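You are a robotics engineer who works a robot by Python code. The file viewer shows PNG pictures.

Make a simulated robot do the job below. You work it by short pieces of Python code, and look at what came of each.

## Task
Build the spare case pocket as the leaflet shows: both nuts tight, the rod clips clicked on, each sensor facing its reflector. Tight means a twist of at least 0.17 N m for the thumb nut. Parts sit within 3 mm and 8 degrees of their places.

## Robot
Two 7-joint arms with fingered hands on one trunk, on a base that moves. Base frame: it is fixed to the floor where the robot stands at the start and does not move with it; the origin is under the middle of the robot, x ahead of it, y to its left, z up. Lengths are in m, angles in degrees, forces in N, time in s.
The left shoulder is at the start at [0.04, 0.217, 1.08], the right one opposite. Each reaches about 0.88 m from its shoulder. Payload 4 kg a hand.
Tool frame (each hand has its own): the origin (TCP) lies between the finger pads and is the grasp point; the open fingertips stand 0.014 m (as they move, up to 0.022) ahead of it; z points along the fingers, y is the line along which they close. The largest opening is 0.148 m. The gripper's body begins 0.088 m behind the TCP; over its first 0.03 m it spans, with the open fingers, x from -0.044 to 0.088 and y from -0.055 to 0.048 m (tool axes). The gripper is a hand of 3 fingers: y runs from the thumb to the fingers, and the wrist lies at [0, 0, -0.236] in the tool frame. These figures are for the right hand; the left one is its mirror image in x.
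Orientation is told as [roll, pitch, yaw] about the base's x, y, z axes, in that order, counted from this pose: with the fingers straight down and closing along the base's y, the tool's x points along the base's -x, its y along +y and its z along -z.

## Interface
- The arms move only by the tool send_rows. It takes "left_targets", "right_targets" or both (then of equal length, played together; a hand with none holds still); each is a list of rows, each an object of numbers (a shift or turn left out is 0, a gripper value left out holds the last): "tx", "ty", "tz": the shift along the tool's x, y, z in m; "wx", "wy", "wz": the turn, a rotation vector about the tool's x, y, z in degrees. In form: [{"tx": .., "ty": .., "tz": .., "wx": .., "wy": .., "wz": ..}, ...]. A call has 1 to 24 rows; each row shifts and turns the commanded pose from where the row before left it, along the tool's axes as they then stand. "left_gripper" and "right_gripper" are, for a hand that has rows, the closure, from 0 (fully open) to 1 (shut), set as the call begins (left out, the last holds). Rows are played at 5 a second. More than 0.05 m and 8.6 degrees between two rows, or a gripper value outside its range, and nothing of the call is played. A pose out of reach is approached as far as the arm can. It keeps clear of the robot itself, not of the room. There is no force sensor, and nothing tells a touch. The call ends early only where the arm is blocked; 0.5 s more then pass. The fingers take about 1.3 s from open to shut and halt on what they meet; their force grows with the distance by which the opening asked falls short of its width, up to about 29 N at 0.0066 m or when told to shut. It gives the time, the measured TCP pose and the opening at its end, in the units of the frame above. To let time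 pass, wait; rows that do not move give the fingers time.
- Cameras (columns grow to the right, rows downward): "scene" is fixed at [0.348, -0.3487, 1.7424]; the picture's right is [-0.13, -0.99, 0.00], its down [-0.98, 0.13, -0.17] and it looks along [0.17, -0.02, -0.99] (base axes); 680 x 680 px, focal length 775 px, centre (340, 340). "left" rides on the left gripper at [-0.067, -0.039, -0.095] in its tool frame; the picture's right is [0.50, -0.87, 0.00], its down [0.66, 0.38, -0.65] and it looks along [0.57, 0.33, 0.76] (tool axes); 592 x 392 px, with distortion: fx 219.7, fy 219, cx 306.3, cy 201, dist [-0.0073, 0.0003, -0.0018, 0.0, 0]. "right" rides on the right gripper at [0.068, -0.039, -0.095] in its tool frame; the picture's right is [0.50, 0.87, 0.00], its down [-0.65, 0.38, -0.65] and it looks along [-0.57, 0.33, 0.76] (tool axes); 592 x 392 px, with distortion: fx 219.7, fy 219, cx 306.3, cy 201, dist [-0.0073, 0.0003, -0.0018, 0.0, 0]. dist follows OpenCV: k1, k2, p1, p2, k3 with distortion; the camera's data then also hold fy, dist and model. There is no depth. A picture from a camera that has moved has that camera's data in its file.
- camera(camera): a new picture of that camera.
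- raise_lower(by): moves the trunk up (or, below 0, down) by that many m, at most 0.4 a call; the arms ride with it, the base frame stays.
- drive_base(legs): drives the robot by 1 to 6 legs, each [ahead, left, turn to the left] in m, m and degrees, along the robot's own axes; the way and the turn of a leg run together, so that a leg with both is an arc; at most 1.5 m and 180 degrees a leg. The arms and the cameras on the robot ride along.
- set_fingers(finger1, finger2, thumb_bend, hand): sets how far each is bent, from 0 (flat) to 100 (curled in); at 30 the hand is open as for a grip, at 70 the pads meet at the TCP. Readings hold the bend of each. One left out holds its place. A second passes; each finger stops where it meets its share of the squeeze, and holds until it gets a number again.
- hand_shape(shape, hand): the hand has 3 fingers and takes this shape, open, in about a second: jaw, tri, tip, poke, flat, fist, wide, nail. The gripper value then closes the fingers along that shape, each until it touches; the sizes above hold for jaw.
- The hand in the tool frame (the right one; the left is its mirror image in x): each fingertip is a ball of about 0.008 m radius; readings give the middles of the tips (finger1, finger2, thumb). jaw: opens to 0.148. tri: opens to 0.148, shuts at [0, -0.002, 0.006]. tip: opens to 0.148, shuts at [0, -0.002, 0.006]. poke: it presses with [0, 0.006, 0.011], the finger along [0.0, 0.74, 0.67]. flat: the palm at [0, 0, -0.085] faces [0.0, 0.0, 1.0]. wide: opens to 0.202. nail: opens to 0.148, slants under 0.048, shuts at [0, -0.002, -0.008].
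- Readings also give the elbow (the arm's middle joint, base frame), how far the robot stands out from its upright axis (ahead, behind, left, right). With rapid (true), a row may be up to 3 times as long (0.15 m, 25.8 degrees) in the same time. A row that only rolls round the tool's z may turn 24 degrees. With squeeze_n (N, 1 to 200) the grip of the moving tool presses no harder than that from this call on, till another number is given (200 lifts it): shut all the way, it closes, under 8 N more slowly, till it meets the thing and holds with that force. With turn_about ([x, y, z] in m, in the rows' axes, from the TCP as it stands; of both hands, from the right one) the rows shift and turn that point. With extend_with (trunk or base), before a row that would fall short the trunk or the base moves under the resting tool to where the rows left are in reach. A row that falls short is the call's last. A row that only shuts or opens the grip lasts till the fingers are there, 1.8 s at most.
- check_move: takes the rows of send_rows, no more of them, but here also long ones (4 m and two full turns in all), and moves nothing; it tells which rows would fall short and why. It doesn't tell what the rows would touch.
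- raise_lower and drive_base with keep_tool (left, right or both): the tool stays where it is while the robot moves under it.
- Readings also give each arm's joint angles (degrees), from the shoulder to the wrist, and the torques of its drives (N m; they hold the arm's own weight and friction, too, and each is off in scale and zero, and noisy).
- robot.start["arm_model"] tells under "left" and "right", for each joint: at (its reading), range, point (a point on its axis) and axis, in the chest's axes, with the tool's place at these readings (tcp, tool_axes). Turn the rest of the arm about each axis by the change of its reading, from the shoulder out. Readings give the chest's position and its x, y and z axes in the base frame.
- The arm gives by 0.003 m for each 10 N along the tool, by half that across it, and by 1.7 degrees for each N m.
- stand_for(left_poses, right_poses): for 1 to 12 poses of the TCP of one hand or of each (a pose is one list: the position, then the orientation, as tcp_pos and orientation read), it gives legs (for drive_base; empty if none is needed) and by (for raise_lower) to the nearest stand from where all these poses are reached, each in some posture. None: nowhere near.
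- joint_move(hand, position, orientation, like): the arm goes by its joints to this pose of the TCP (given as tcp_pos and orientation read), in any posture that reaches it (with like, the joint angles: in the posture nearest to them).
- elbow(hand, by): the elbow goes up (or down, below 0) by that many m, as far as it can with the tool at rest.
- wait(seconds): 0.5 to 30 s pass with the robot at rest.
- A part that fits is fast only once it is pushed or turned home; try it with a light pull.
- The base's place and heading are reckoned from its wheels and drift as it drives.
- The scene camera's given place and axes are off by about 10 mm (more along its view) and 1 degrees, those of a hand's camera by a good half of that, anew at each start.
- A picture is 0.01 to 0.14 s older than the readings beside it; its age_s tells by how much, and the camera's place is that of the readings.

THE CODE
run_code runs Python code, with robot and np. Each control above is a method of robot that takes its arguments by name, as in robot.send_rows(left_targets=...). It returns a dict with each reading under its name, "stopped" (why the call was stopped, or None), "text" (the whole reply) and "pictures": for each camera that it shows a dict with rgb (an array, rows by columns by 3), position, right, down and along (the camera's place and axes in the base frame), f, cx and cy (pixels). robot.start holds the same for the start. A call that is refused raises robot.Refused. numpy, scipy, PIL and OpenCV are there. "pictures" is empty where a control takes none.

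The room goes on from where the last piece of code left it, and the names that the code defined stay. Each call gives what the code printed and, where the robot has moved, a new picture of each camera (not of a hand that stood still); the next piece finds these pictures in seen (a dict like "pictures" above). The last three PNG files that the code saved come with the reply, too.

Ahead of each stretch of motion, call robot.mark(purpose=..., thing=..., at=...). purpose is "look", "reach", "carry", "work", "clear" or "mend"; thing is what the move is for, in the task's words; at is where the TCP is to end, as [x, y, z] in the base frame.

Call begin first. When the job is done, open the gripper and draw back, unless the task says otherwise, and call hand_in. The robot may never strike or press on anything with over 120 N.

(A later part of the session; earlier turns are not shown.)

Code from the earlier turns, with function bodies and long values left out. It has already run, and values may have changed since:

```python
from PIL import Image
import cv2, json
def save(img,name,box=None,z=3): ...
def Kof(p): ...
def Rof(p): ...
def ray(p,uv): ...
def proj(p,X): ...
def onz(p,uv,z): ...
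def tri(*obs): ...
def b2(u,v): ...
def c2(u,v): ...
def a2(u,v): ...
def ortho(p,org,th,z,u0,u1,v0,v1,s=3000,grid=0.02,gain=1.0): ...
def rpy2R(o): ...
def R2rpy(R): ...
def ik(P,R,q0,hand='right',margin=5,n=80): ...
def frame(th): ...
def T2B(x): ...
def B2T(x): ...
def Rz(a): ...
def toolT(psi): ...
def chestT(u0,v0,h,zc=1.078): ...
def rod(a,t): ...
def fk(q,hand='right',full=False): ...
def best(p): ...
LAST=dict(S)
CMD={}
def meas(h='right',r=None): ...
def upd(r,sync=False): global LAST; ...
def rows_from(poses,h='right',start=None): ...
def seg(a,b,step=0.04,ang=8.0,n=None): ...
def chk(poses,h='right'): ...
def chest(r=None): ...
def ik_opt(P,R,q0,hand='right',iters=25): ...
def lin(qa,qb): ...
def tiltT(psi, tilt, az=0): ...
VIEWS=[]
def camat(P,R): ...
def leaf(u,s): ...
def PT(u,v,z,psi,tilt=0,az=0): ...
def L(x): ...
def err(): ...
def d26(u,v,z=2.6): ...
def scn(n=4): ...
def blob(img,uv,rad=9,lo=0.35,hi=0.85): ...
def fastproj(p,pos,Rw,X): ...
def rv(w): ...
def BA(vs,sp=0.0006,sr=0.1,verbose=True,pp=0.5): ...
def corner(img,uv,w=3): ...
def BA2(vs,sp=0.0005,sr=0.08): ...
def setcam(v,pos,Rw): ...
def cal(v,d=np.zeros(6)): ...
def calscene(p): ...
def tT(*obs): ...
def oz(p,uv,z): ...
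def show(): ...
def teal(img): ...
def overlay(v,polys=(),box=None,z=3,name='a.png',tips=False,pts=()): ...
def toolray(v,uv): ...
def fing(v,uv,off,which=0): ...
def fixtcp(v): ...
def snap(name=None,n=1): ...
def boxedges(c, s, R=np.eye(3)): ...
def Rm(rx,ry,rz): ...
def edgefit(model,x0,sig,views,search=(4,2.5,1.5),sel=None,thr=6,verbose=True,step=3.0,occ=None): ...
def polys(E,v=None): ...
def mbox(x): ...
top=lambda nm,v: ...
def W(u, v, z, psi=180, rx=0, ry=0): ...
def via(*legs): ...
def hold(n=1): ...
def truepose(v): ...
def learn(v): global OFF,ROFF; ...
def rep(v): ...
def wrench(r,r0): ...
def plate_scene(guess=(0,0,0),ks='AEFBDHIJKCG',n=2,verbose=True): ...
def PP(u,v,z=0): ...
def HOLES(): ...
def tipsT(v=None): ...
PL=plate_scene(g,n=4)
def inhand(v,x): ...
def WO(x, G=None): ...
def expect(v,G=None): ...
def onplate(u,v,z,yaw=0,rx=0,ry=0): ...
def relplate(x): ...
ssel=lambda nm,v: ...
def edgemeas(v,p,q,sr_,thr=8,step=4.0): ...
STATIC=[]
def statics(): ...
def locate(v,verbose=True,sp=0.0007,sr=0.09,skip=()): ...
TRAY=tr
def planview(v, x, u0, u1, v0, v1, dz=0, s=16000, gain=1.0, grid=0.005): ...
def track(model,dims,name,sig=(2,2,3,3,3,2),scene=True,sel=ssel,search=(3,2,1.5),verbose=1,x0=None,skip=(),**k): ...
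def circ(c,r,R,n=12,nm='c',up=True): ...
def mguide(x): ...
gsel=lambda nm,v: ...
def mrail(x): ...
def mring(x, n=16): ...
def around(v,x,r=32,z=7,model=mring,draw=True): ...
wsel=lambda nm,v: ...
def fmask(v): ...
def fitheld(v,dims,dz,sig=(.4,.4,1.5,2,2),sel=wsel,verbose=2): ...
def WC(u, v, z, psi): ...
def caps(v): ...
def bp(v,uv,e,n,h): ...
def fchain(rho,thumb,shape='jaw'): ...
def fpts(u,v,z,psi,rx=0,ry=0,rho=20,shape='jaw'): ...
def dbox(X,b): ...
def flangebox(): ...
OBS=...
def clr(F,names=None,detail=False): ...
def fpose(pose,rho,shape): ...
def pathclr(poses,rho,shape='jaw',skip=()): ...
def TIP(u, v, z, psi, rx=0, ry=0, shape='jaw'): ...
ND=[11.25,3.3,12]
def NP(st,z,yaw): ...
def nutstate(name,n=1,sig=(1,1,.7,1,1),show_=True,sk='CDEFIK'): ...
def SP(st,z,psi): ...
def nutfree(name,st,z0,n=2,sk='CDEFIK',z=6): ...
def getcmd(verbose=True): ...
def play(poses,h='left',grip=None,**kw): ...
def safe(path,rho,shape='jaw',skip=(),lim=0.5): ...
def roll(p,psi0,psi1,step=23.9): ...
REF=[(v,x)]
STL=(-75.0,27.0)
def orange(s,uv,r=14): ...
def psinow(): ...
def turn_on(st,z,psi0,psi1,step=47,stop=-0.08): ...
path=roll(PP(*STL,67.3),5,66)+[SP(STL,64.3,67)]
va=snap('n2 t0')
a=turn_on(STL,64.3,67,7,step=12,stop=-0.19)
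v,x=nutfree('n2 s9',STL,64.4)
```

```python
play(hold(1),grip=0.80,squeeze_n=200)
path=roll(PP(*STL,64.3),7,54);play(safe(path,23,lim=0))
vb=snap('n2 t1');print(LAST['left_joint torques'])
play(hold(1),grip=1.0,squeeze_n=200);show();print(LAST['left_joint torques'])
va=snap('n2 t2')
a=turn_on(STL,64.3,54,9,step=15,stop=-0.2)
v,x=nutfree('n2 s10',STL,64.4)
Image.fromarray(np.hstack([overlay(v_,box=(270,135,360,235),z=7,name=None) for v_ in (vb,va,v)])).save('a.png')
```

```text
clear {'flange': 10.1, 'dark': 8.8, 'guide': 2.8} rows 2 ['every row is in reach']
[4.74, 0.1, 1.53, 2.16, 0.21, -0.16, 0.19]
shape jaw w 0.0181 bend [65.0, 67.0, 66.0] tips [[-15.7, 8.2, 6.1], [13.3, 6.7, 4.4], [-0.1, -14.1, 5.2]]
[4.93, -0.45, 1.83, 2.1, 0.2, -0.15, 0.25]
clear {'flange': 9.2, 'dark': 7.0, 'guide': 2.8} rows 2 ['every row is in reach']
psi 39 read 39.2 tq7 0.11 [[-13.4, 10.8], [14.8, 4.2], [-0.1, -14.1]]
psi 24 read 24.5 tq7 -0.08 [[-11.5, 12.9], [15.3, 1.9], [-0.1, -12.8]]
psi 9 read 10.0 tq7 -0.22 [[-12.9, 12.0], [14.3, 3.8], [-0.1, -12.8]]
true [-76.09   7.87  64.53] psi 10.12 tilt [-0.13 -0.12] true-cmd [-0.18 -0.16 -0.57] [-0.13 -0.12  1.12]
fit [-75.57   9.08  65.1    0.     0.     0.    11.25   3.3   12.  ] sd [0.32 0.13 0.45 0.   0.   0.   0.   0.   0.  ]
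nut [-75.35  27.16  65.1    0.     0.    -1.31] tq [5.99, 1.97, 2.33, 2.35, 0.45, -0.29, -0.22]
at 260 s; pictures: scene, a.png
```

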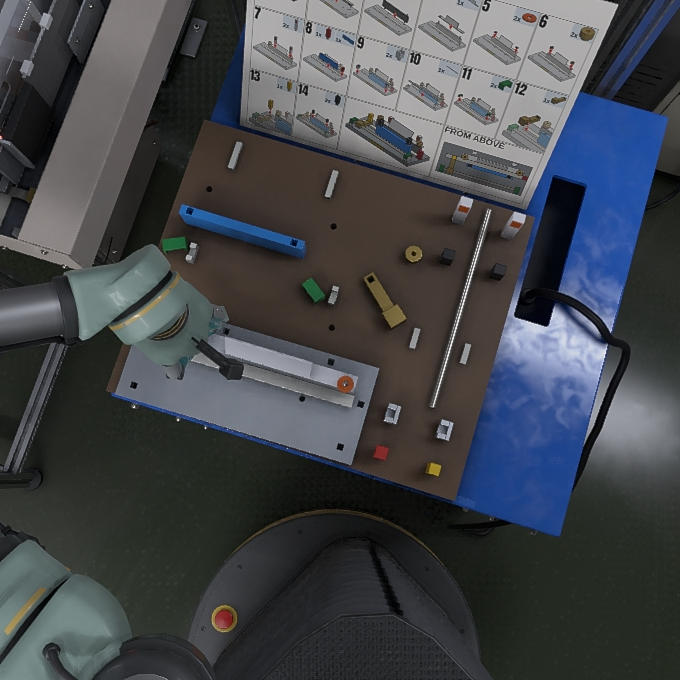

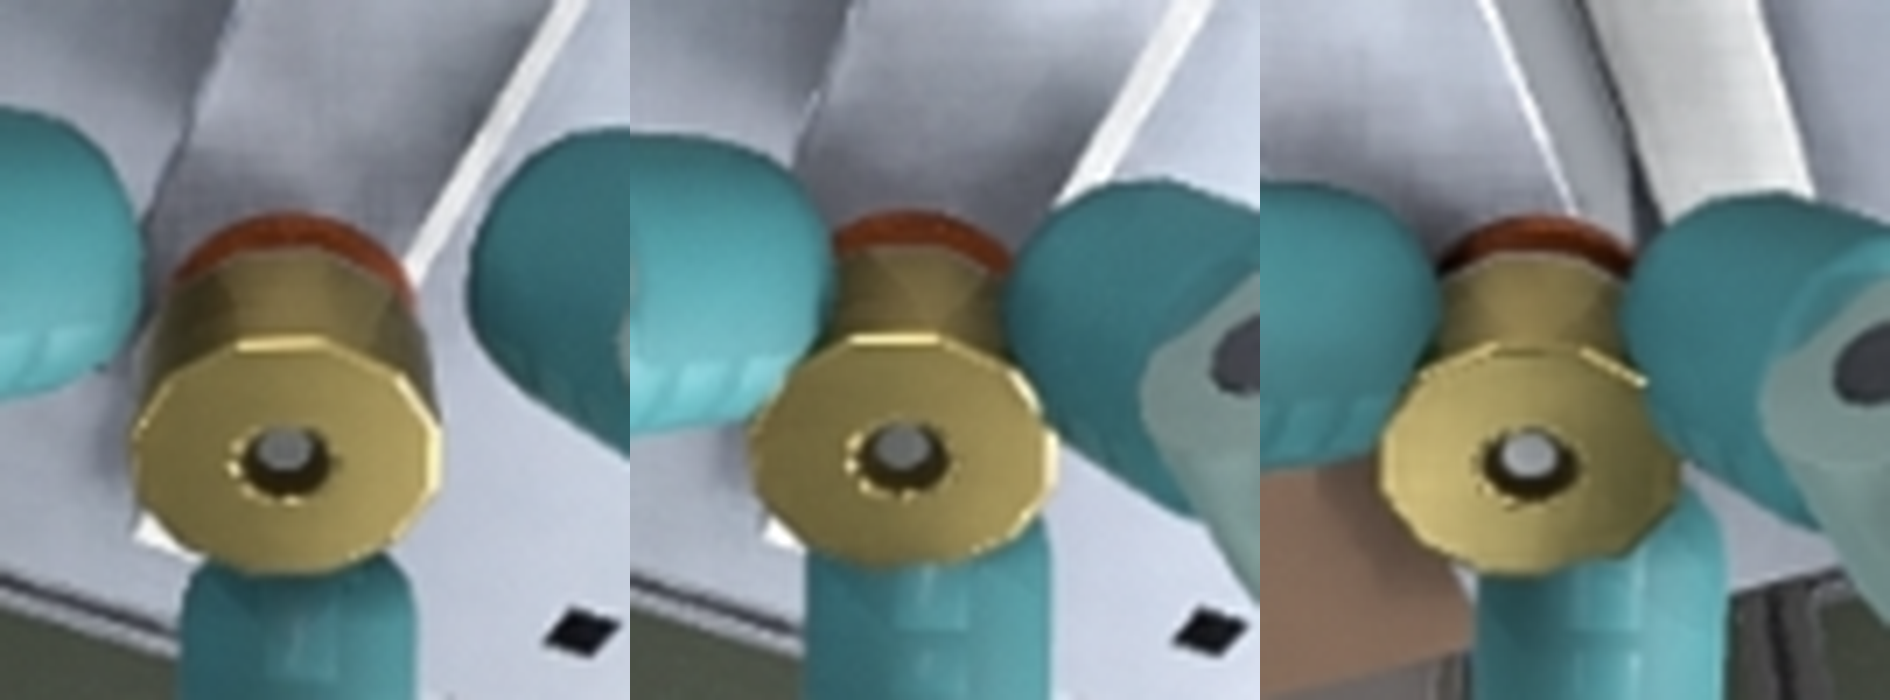

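```python
VN={v_['name']:v_ for v_ in VIEWS}
Image.fromarray(VN['over']['rgb']).resize((592*3,392*3),Image.LANCZOS).save('a.png')
Image.fromarray(VN['pre w1']['rgb']).resize((592*3,392*3),Image.LANCZOS).save('b.png')
Image.fromarray(VN['w2 down']['rgb']).resize((592*3,392*3),Image.LANCZOS).save('c.png')
print(STATIC,TRAY)
```

```text
[] {'t1': array([-138.9,  220.9,  -18. ]), 't2': array([ 41. , 222.6, -18. ]), 't3': array([ 82.1,  87.8, -18. ]), 't4': array([-137.8,   85.9,  -18. ])}
at 260 s; pictures: a.png, b.png, c.png
```

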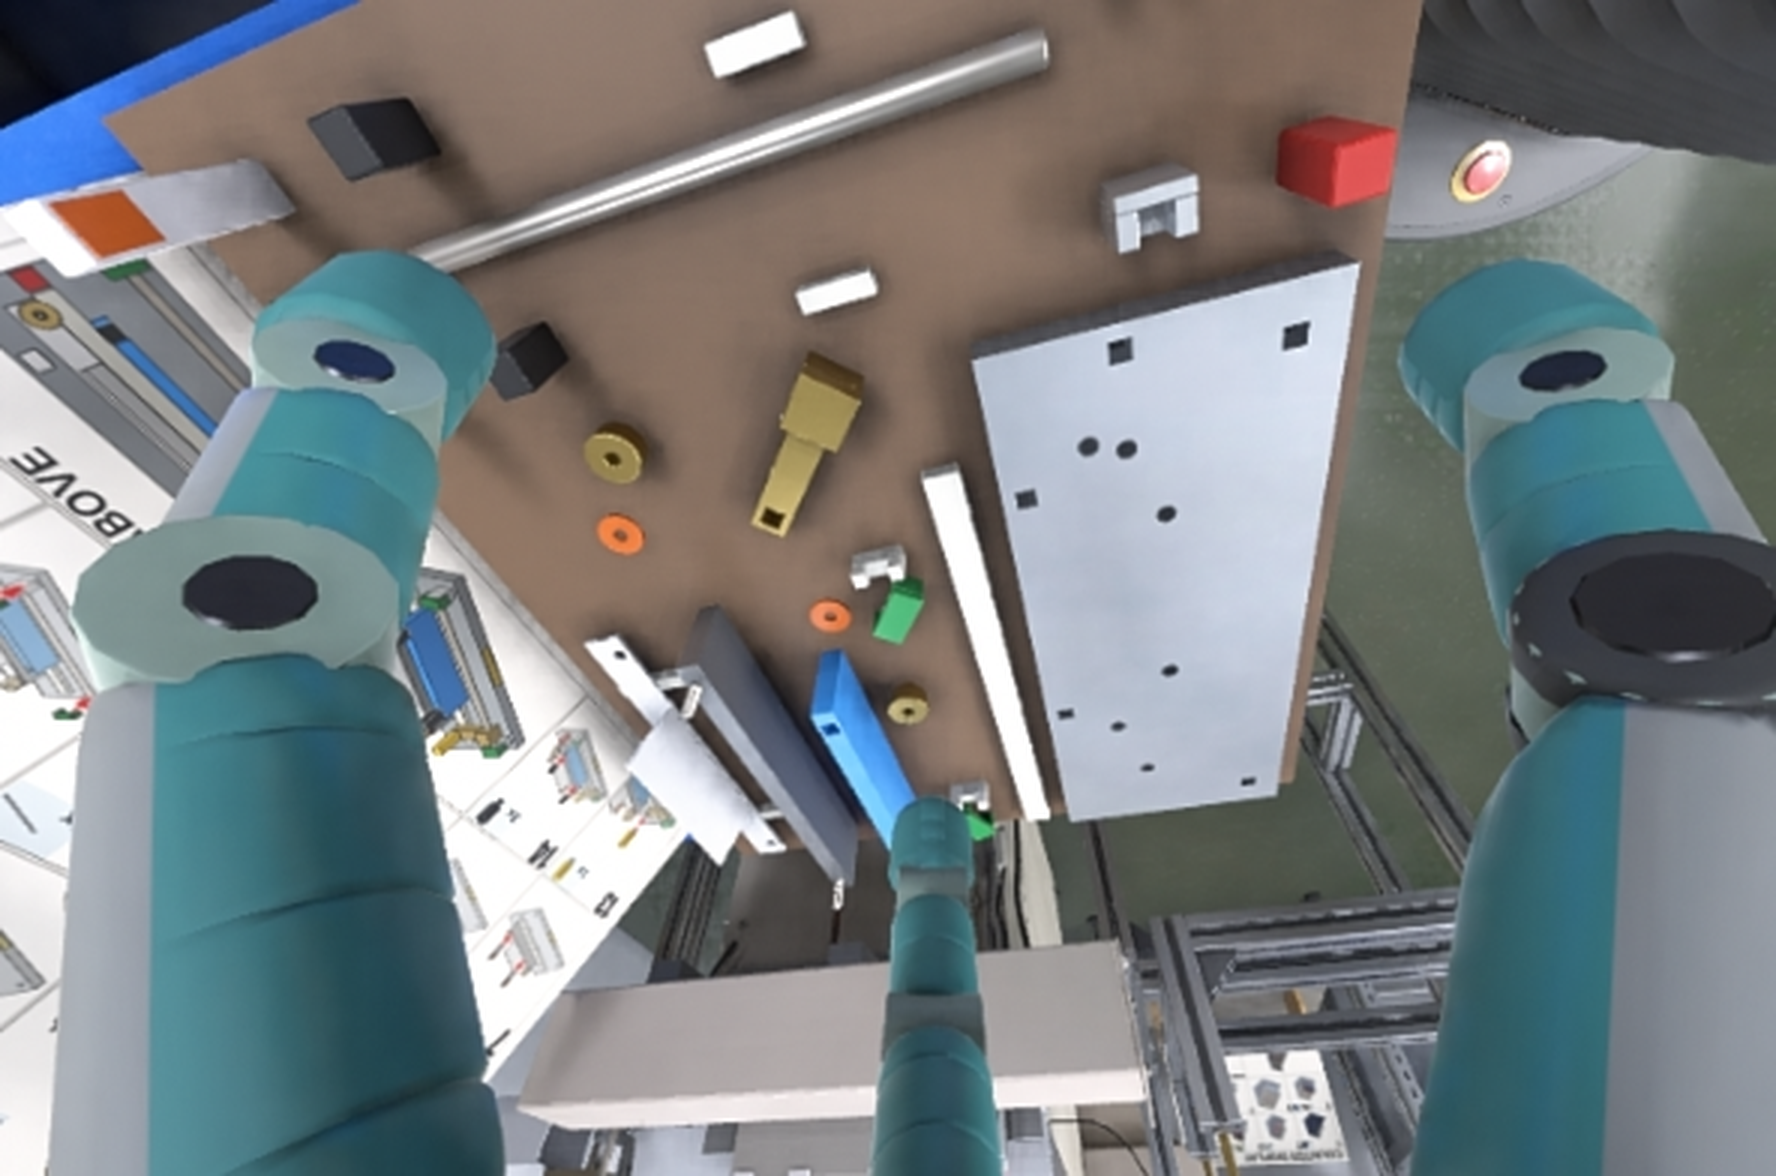

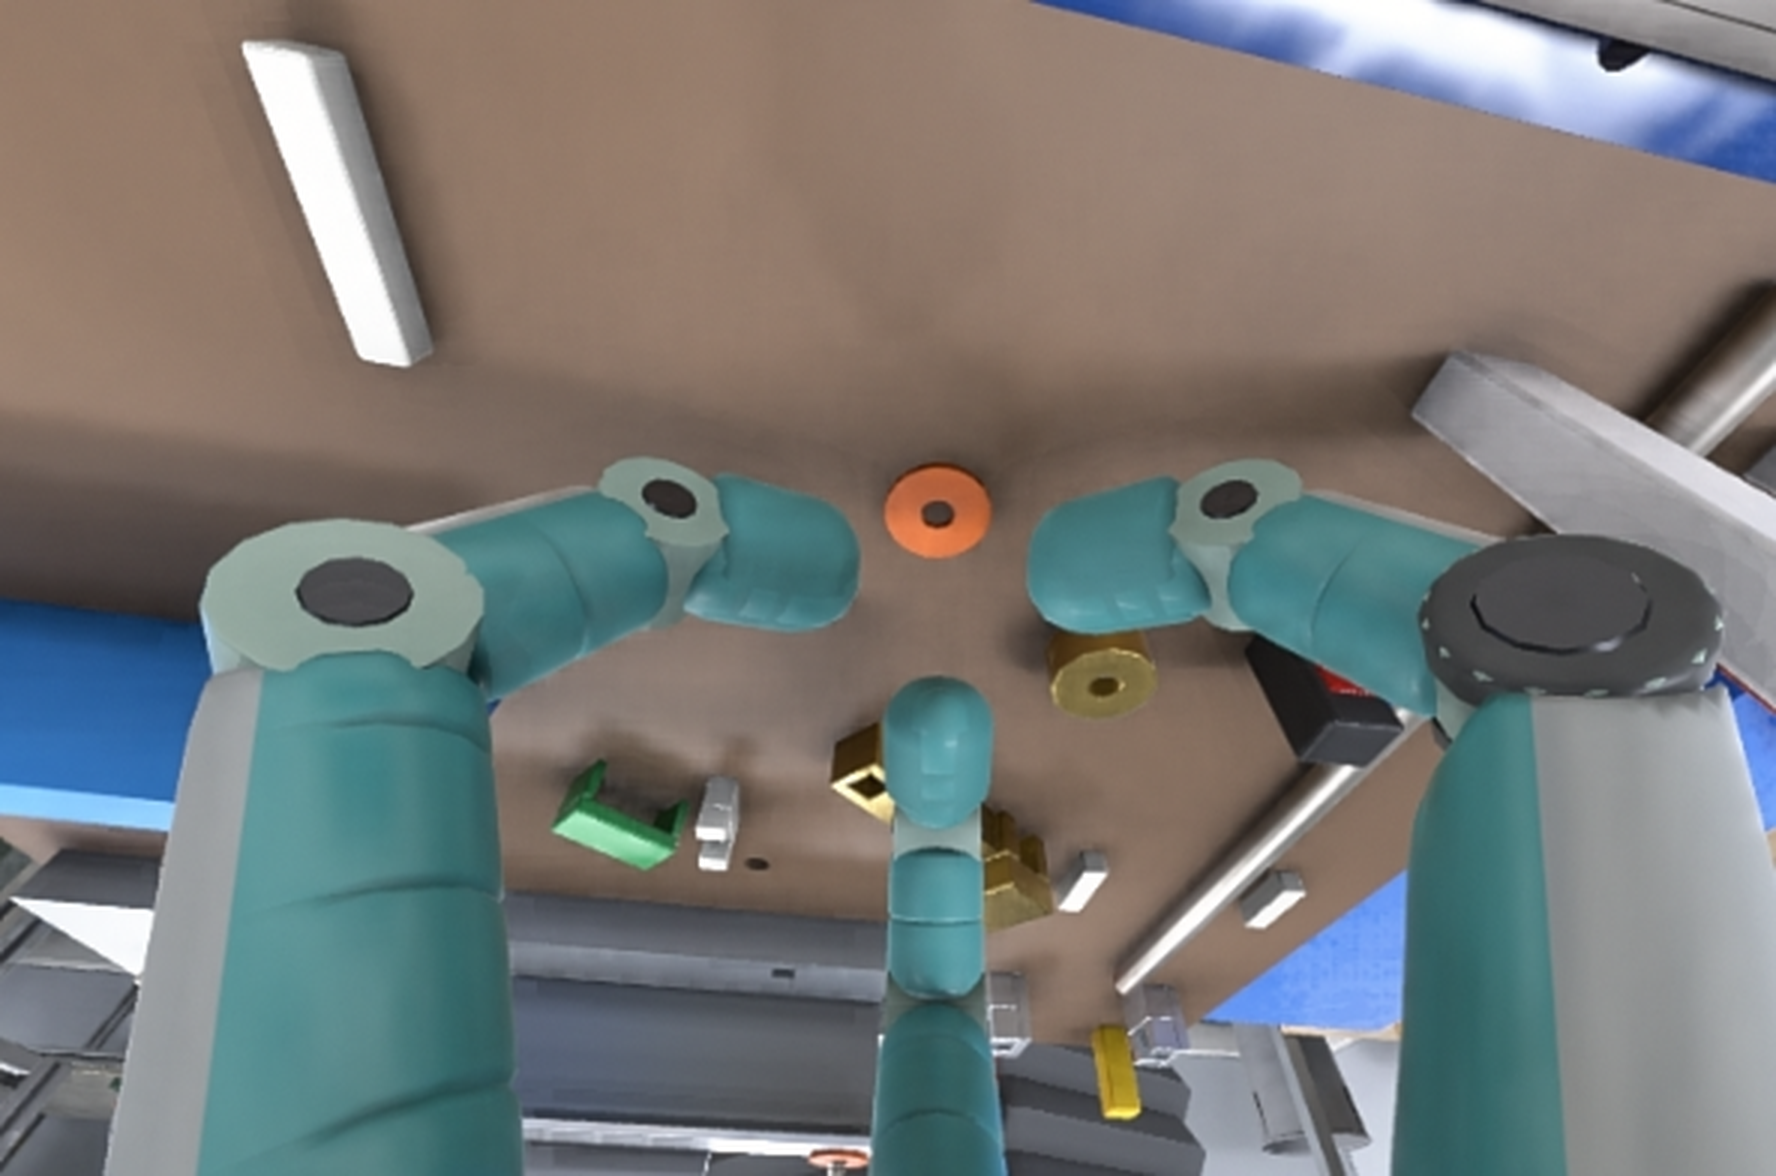

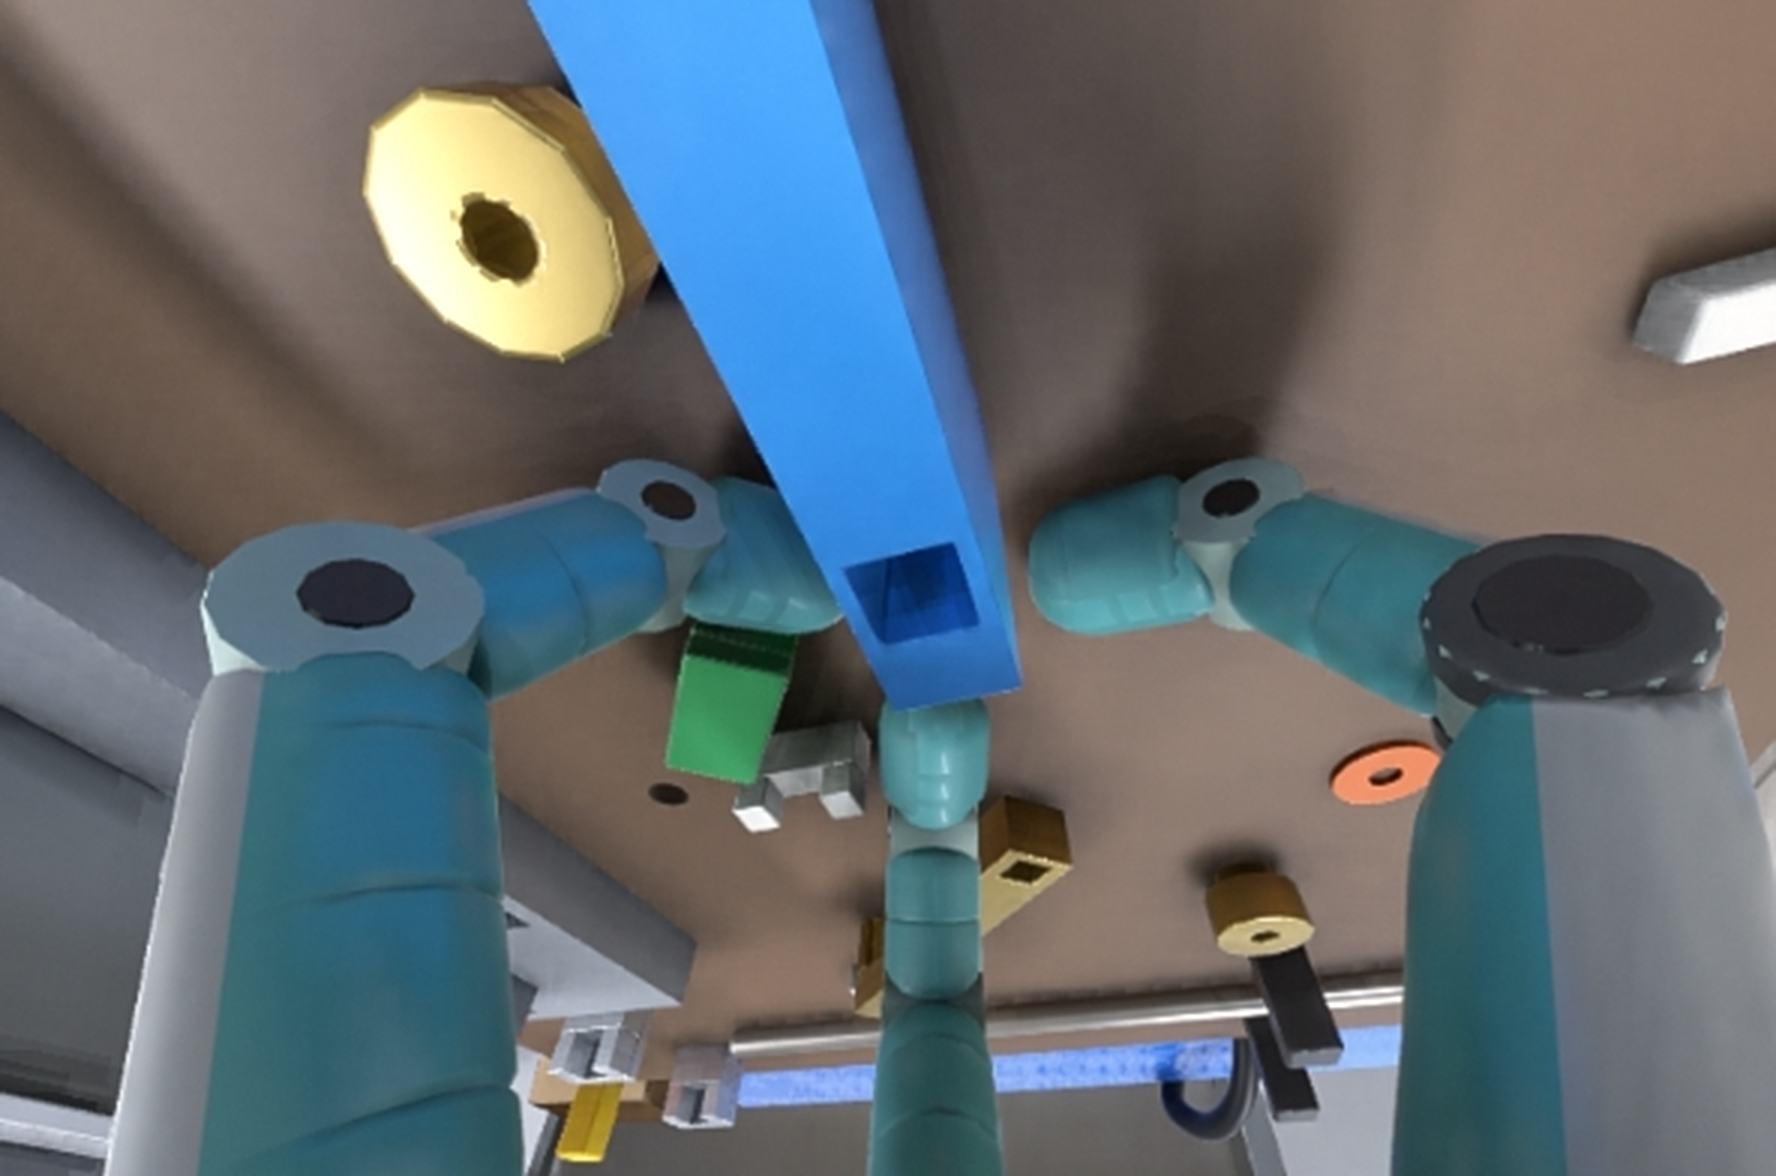

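```python
SC=calscene(scn(5));SC['name']='sc'
a=overlay(SC,box=(430,180,550,300),z=8,name=None);b=overlay(SC,box=(360,385,480,505),z=8,name=None)
Image.fromarray(np.hstack([a,b])).save('a.png')
print('sensor1',tT((VN['pre w1'],(1348/3,742/3)),(VN['over'],(510/3,372/3)),(VN['w2 down'],(1313/3,1055/3))))
print('sensor2',tT((VN['over'],(345/3,143/3)),(VN['w2 down'],(1297/3,1115/3))))
print('refl',tT((VN['pre guide'],(1228/3,1044/3)),(SC,(466,201))),tT((VN['pre guide'],(1266/3,1086/3)),(SC,(519,217))))
print('red',tT((VN['over'],(1365/3,167/3)),(VN['w2 left'],(765/3,682/3))))
print('yellow',tT((VN['pre w1'],(1121/3,1110/3)),(VN['w2 left'],(828/3,797/3)),(VN['w2 down'],(582/3,1157/3))))
```

```text
sensor1 (array([201.4, 222.7,  12.7]), np.float64(1.3))
sensor2 (array([270.6, 224. ,  13.5]), np.float64(0.1))
refl (array([200.2, 283.9,  54.8]), np.float64(0.5)) (array([270.8, 284.9,  54.5]), np.float64(0.0))
red (array([193.1, -50.9,  21.5]), np.float64(1.1))
yellow (array([262.6, -48.9,  17.5]), np.float64(0.4))
at 260 s; pictures: a.png
```

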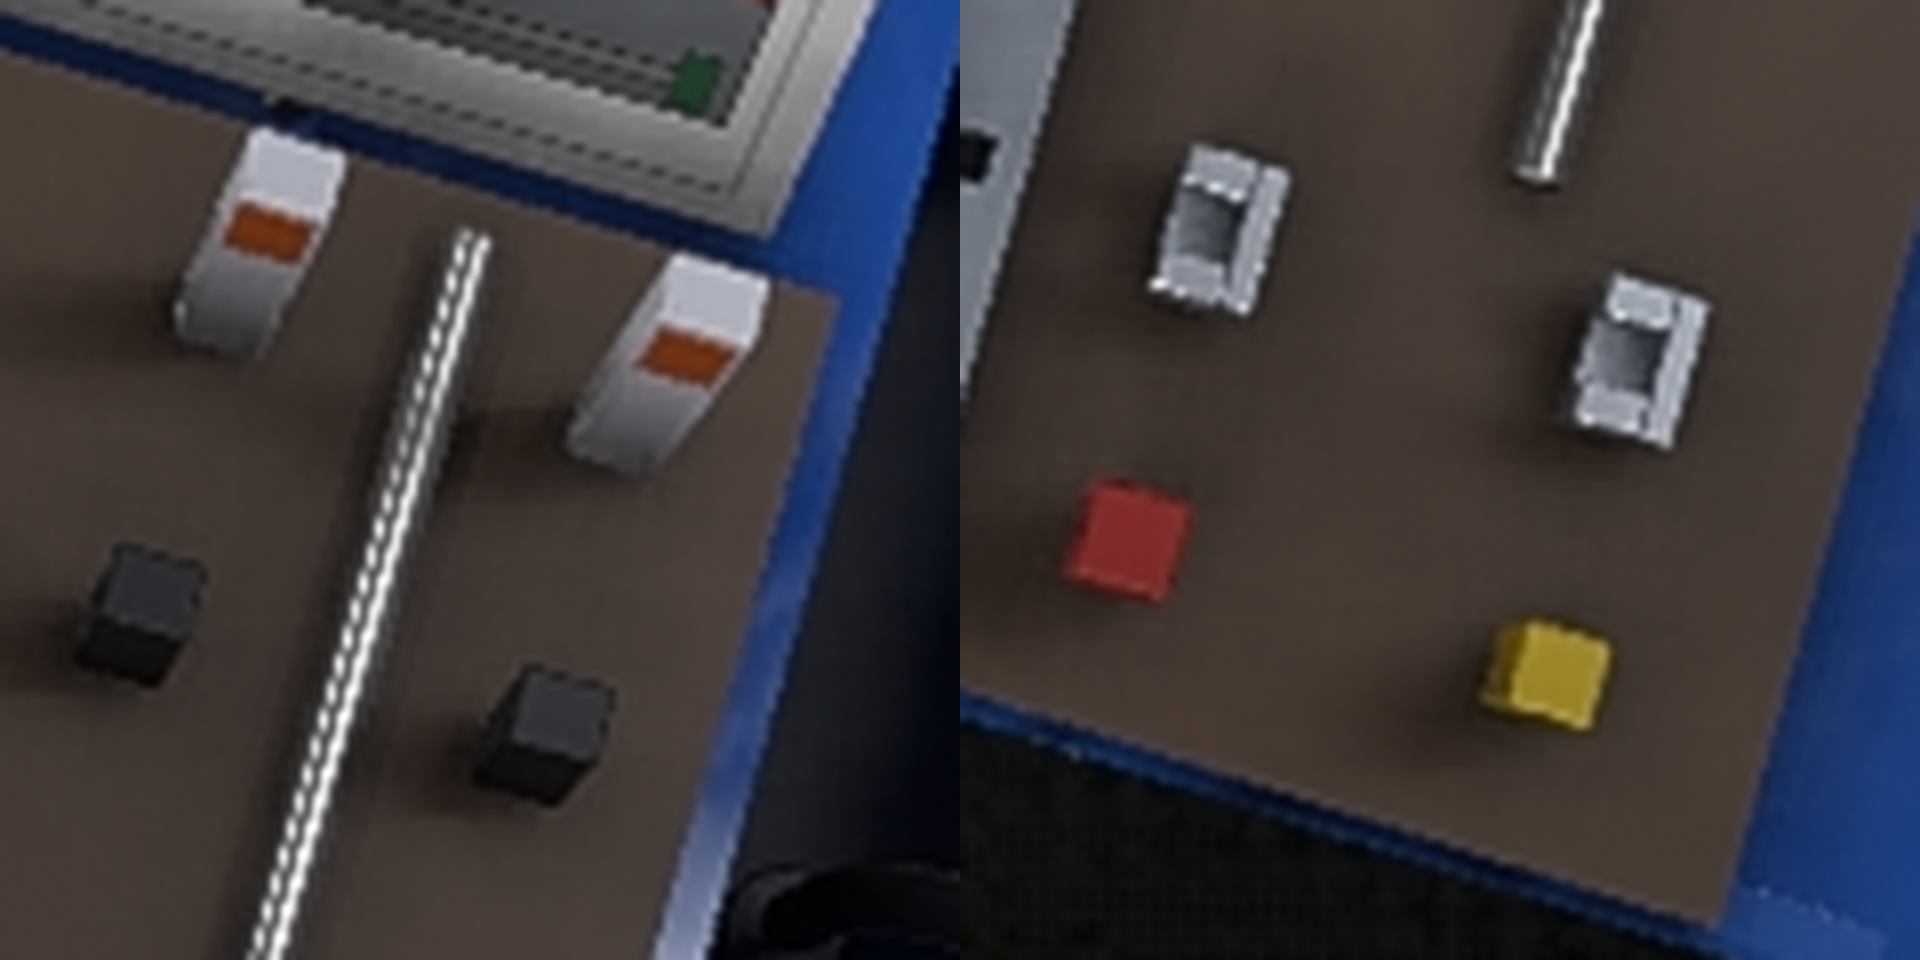

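```python
def crops(views,E,c,r_mm=32,px=380):
    out=[]
    for v_ in views:
        X=T2B(np.array(c,float)/1e3);uv=proj(v_,X);d=(Rof(v_)@(X-v_['position']))[2];r=int(max(10,r_mm/1e3*v_['f']/d))
        x0,y0=int(uv[0]),int(uv[1]);im=overlay(v_,polys(E) if E else (),box=(x0-r,y0-r,x0+r,y0+r),z=px/(2*r),name=None);out.append(cv2.resize(im,(px,px)))
    return out
def sheet(rows,name='a.png'):
    n=max(len(r) for r in rows);Image.fromarray(np.vstack([np.hstack(r+[r[0]*0]*(n-len(r))) for r in rows])).save(name)
PARTS={};rows=[]
for k,x0,vs in (('s1',[201.2,222.7,13,0,0,0.5,16,14,31],['over','pre w1','w2 down','pre guide']),('s2',[271,223.5,13,0,0,0.5,16,14,31],['over','w2 down','pre guide','pre w2']),
                ('r1',[200.5,284,55,0,0,0.5,15,11,73],['pre w1','pre guide','guide grip','w1 up']),('r2',[270.5,284.6,55,0,0,0.5,15,11,73],['over','pre guide','guide grip','guide lifted'])):
    vs=[SC]+[VN[n] for n in vs]
    x=edgefit(mbox,x0,[2,2,2,0,0,2,2,2,2],vs,search=(2.5,1.5,1.2),step=2,thr=4);PARTS[k]=x
    rows.append(crops(vs,mbox(x),[x[0],x[1],x[2]-x[8]/2],r_mm=x[8]*0.6+10,px=330))
sheet(rows,'a.png');rows=[]
for k,x0,vs in (('red',[193.3,-51,21,0,0,0.5,16,16,39],['over','w2 left','w2 over','n2 f1']),('yellow',[263,-49.5,17,0,0,0.5,14,14,35],['pre w1','w2 left','w2 down','n2 f1']),
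                ('h1',[194,1,4,0,0,0.5,17,25,22],['over','w2 left','w2 down','pre w2']),('h2',[264,1.5,4,0,0,0.5,17,25,22],['pre w1','w2 down','pre w2','n2 f1'])):
    vs=[SC]+[VN[n] for n in vs]
    x=edgefit(mbox,x0,[2,2,3,0,0,2,2,2,3],vs,search=(3,1.5,1.2),step=2,thr=4);PARTS[k]=x
    rows.append(crops(vs,mbox(x),[x[0],x[1],x[2]-x[8]/2],r_mm=x[8]*0.6+10,px=330))
sheet(rows,'b.png')
```

```text
fit [201.18 223.53  13.46   0.     0.     1.34  15.44  12.34  30.46] sd [0.05 0.04 0.05 0.   0.   0.45 0.1  0.08 0.12]
fit [270.5  224.21  13.58   0.     0.     0.28  15.69  12.9   30.55] sd [0.05 0.04 0.06 0.   0.   0.37 0.09 0.08 0.1 ]
fit [200.22 283.86  55.01   0.     0.    -1.44  16.49  11.77  70.95] sd [0.08 0.03 0.06 0.   0.   0.18 0.15 0.04 0.15]
fit [270.33 284.66  54.53   0.     0.    -3.9   16.48  12.7   71.91] sd [0.05 0.06 0.07 0.   0.   0.46 0.08 0.12 0.16]
fit [192.77 -51.31  21.52   0.     0.    -1.    15.13  15.18  40.26] sd [0.05 0.05 0.07 0.   0.   0.44 0.1  0.09 0.47]
fit [263.17 -50.89  17.41   0.     0.    -0.37  13.53  13.61  35.2 ] sd [0.07 0.05 0.06 0.   0.   0.51 0.13 0.1  0.26]
fit [192.12   0.71   6.12   0.     0.     0.27  15.59  23.95  25.91] sd [0.04 0.04 0.07 0.   0.   0.25 0.09 0.08 0.12]
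fit [263.89   1.48   6.01   0.     0.     4.06  13.4   23.33  23.56] sd [0.08 0.07 0.06 0.   0.   0.45 0.14 0.13 0.13]
at 260 s; pictures: a.png, b.png
```

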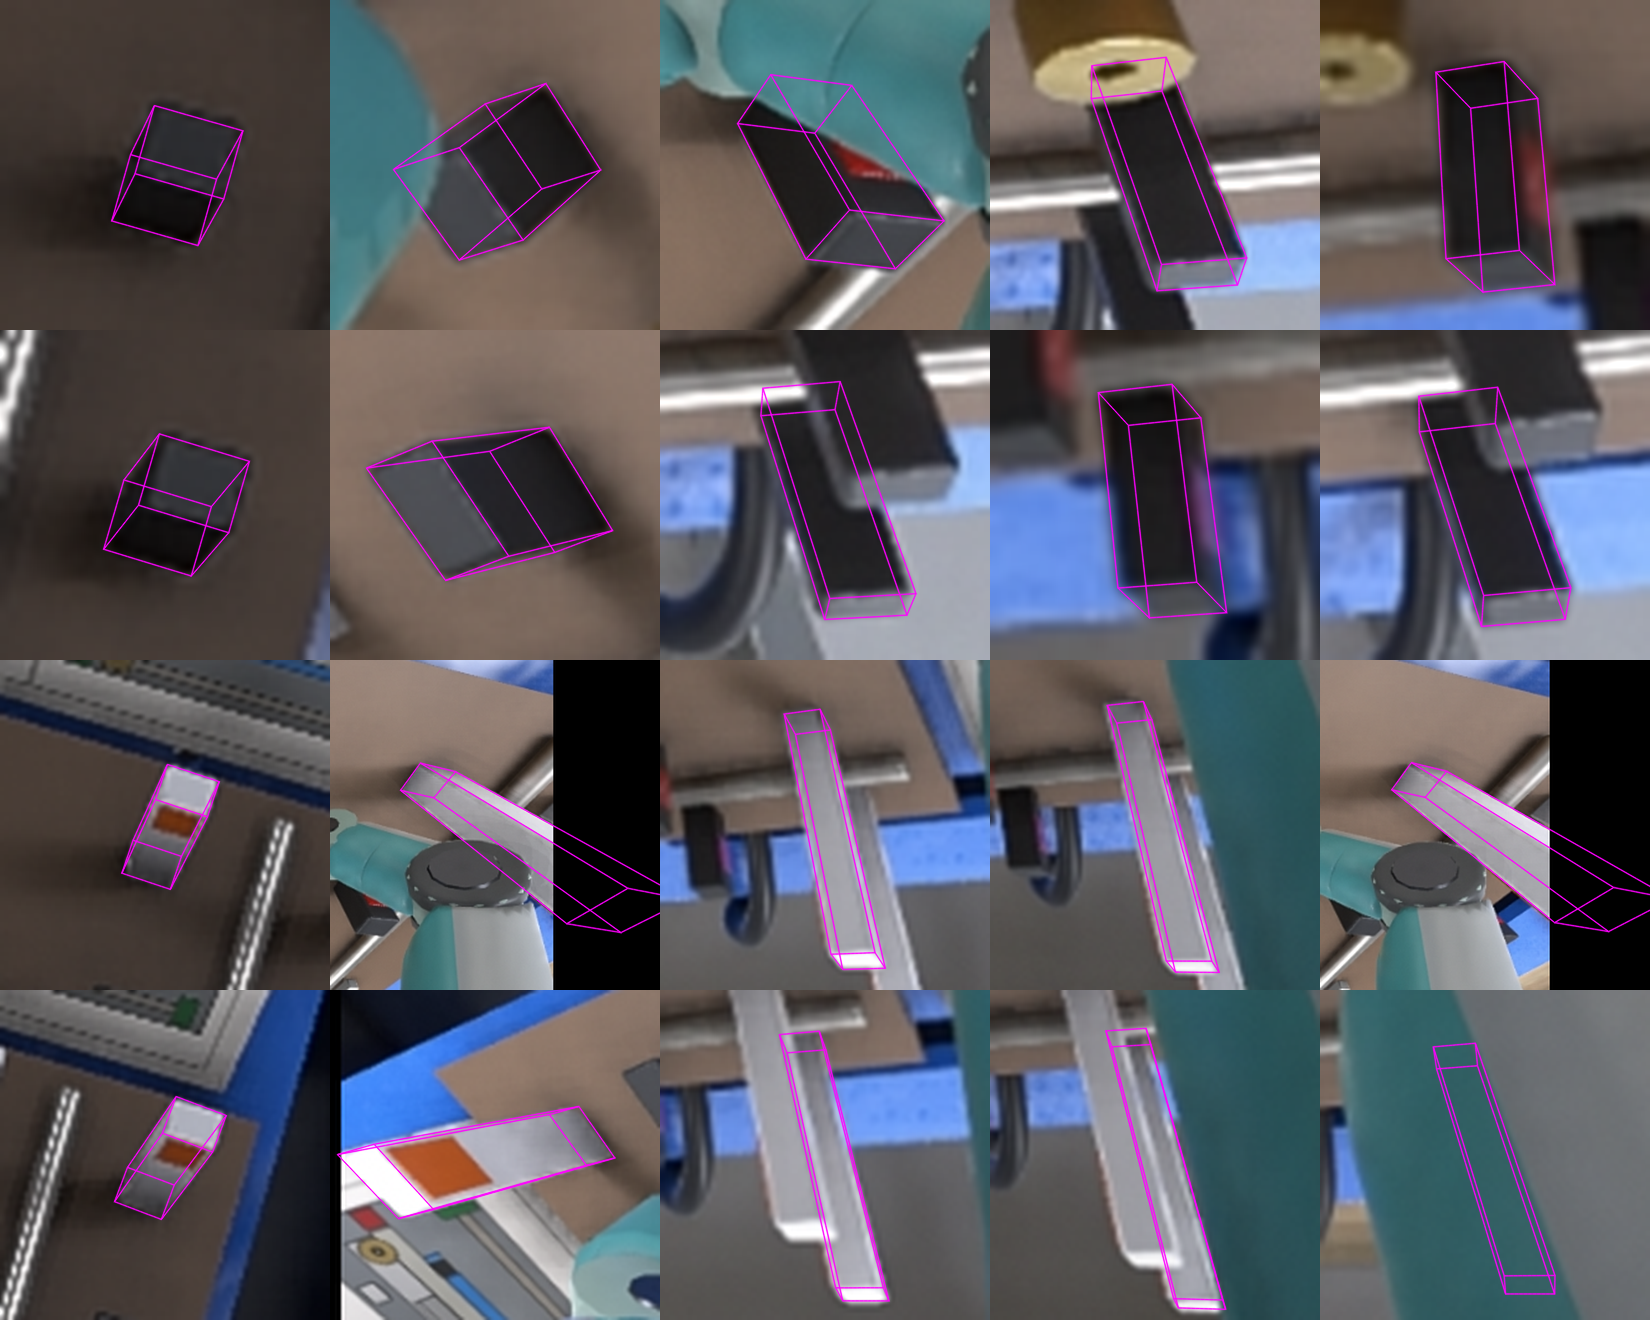

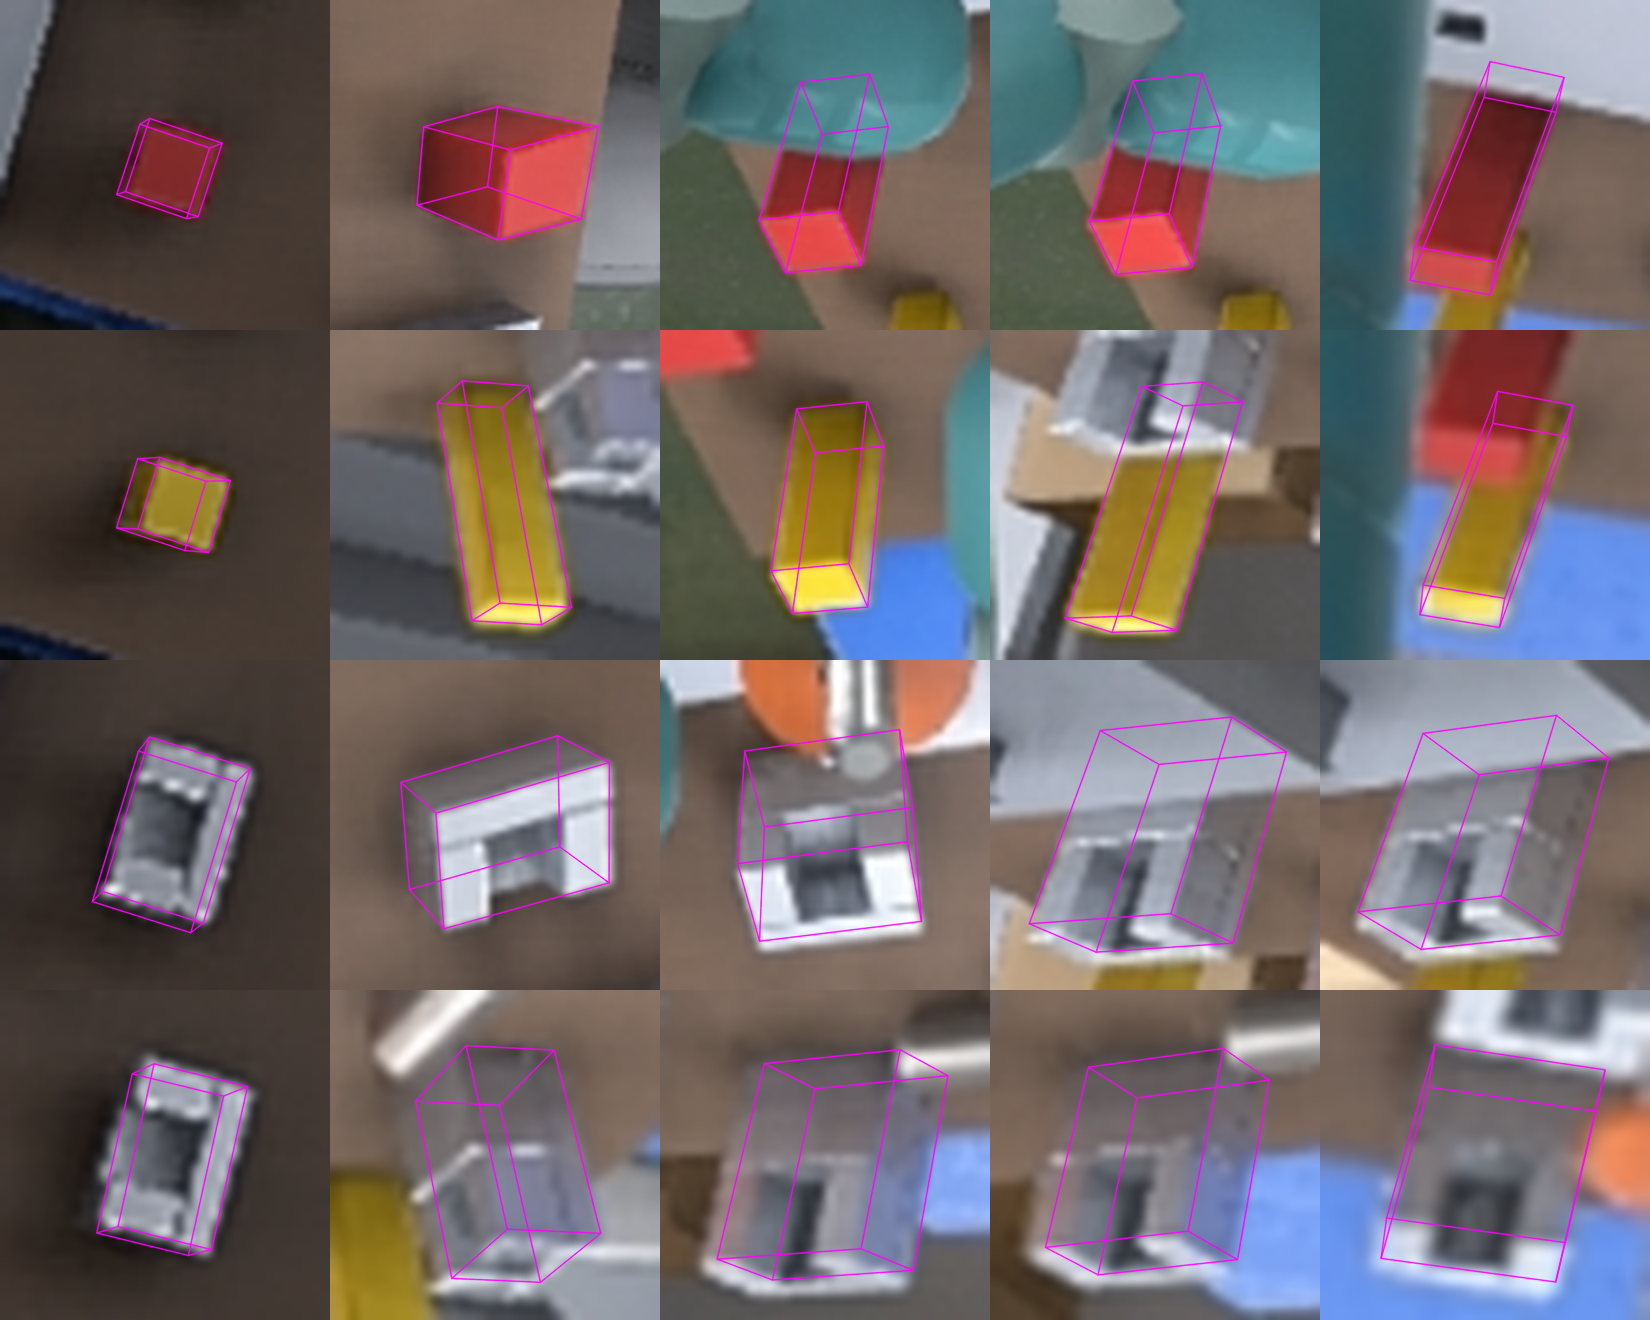

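```python
OBS.update({'s1':np.r_[201.1,223.5,13.5,0,0,.5,16,12,31],'s2':np.r_[270.8,224.2,13.5,0,0,.5,16,12,31],'r1':np.r_[200.4,283.9,54.8,0,0,.5,16,12,72],'r2':np.r_[270.4,284.6,54.8,0,0,.5,16,12,72],
 'red':np.r_[193,-51.3,21.8,0,0,.5,16,16,40],'yellow':np.r_[263.1,-50.8,17.5,0,0,.5,14,14,35],'h1':np.r_[192.5,0.7,7.5,0,0,.5,16,24,25],'h2':np.r_[262.8,1.3,7.5,0,0,.5,16,24,25],
 'pusher':np.r_[138,141,2,0,0,-42,82,22,20],'clip1':np.r_[45,128,0,0,0,-35,32,16,18],'clip2':np.r_[-153,129,0,0,0,20,32,16,18],'cr1':np.r_[72,128,0,0,0,0,8,24,18],'cr2':np.r_[-128,128,0,0,0,0,8,24,18],
 'rod':np.r_[238,166,-8,0,0,90,290,10,10],'w1':np.r_[195,107,-8,0,0,0,8,26,10],'w2':np.r_[265,107,-8,0,0,0,8,26,10],'strip':np.r_[onplate(0,13,8),260,12,8],'nutL':np.r_[onplate(*STL,65),22,22,16]})
OBS['leaflet']=np.r_[0,344+0.645*300+4,300,-32.8,0,0,700,6,380]
OBS['plate']=np.r_[onplate(0,0,0),320.1,130.2,18]
robot.mark(purpose="clear",thing="thumb nut",at=L(SP(STL,90,15)[0]))
play(hold(1),grip=0.78,squeeze_n=200);show()
v,x=nutfree('n2 done',STL,64.8)
OFF=np.array([0.7,1.0,-1.3])
pa=via((SP(STL,80,12),16),(W(-70,25,98,25),20))
pb=via((W(-30,90,105,60),40),(W(120,190,60,135),40),(TIP(156.7,214.7,22,160),40))
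path=pa+[];c0=CMD['left'];play(safe(pa,24,skip=('nutL',)))
robot.mark(purpose="reach",thing="thumb nut",at=L(TIP(156.7,214.7,-7,160)[0]))
pb=via((W(-30,90,105,60),40),(W(120,190,62,135),40),(TIP(156.7,214.7,18,160),40))
play(safe(pb,24));show();print(LAST['left_joint angles'])
v=locate(snap('pre n1',2),skip='CDEFIK');rep(v)
xn1=edgefit(mring,np.r_[156.7,214.7,-2,0,0,0,ND],[1,1,.5,0,0,0,0,0,0],[v],search=(3,2,1.2),step=1.5)
overlay(v,polys(mring(xn1)),box=(200,100,420,280),z=5,tips=True);print(plate_scene(PL,n=3))
```

```text
shape jaw w 0.0333 bend [61.0, 61.0, 61.0] tips [[-21.6, 13.2, 6.2], [21.4, 11.8, 6.4], [0.4, -24.2, 6.0]]
true [-74.77   7.53  65.92] psi 9.18 tilt [-0.18 -0.15] true-cmd [ 1.14 -0.49  0.82] [-0.18 -0.15  0.18]
fit [-76.03   9.7   64.7    0.     0.     0.    11.25   3.3   12.  ] sd [0.15 0.06 0.19 0.   0.   0.   0.   0.   0.  ]
nut [-75.79  27.79  64.7    0.     0.    -1.31] tq [5.71, 1.85, 1.31, 1.88, 0.23, -0.2, 0.2]
clear {'flange': 10.0, 'dark': 11.0, 'guide': 5.0} rows 4 ['every row is in reach']
clear {'flange': 8.6, 's1': 21.6, 'r1': 12.3, 'nutL': 20.7} rows 17 ['every row is in reach']
shape jaw w 0.0333 bend [61.0, 61.0, 61.0] tips [[-21.6, 13.2, 6.2], [21.4, 11.8, 6.4], [0.4, -24.2, 6.0]]
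[74.0, 51.3, -92.1, 79.8, -123.2, 88.0, 11.4]
pre n1 {} R(7)-0.00 B(18)0.01 d [-0.18 -0.   -0.08] sd [0.29 0.62 0.4 ]
true [156.83 214.8   24.6 ] psi 159.90 tilt [-0.19  0.2 ] true-cmd [ 0.83  1.1  -0.3 ] [-0.19  0.2  -0.1 ]
fit [156.58 214.76  -1.99   0.     0.     0.    11.25   3.3   12.  ] sd [0.12 0.13 0.28 0.   0.   0.   0.   0.   0.  ]
plate [  0.44 -16.29   1.32] n 7 res 2.81
[  0.4404 -16.2933   1.3168]
at 267 s; pictures: scene, left, a.png
```

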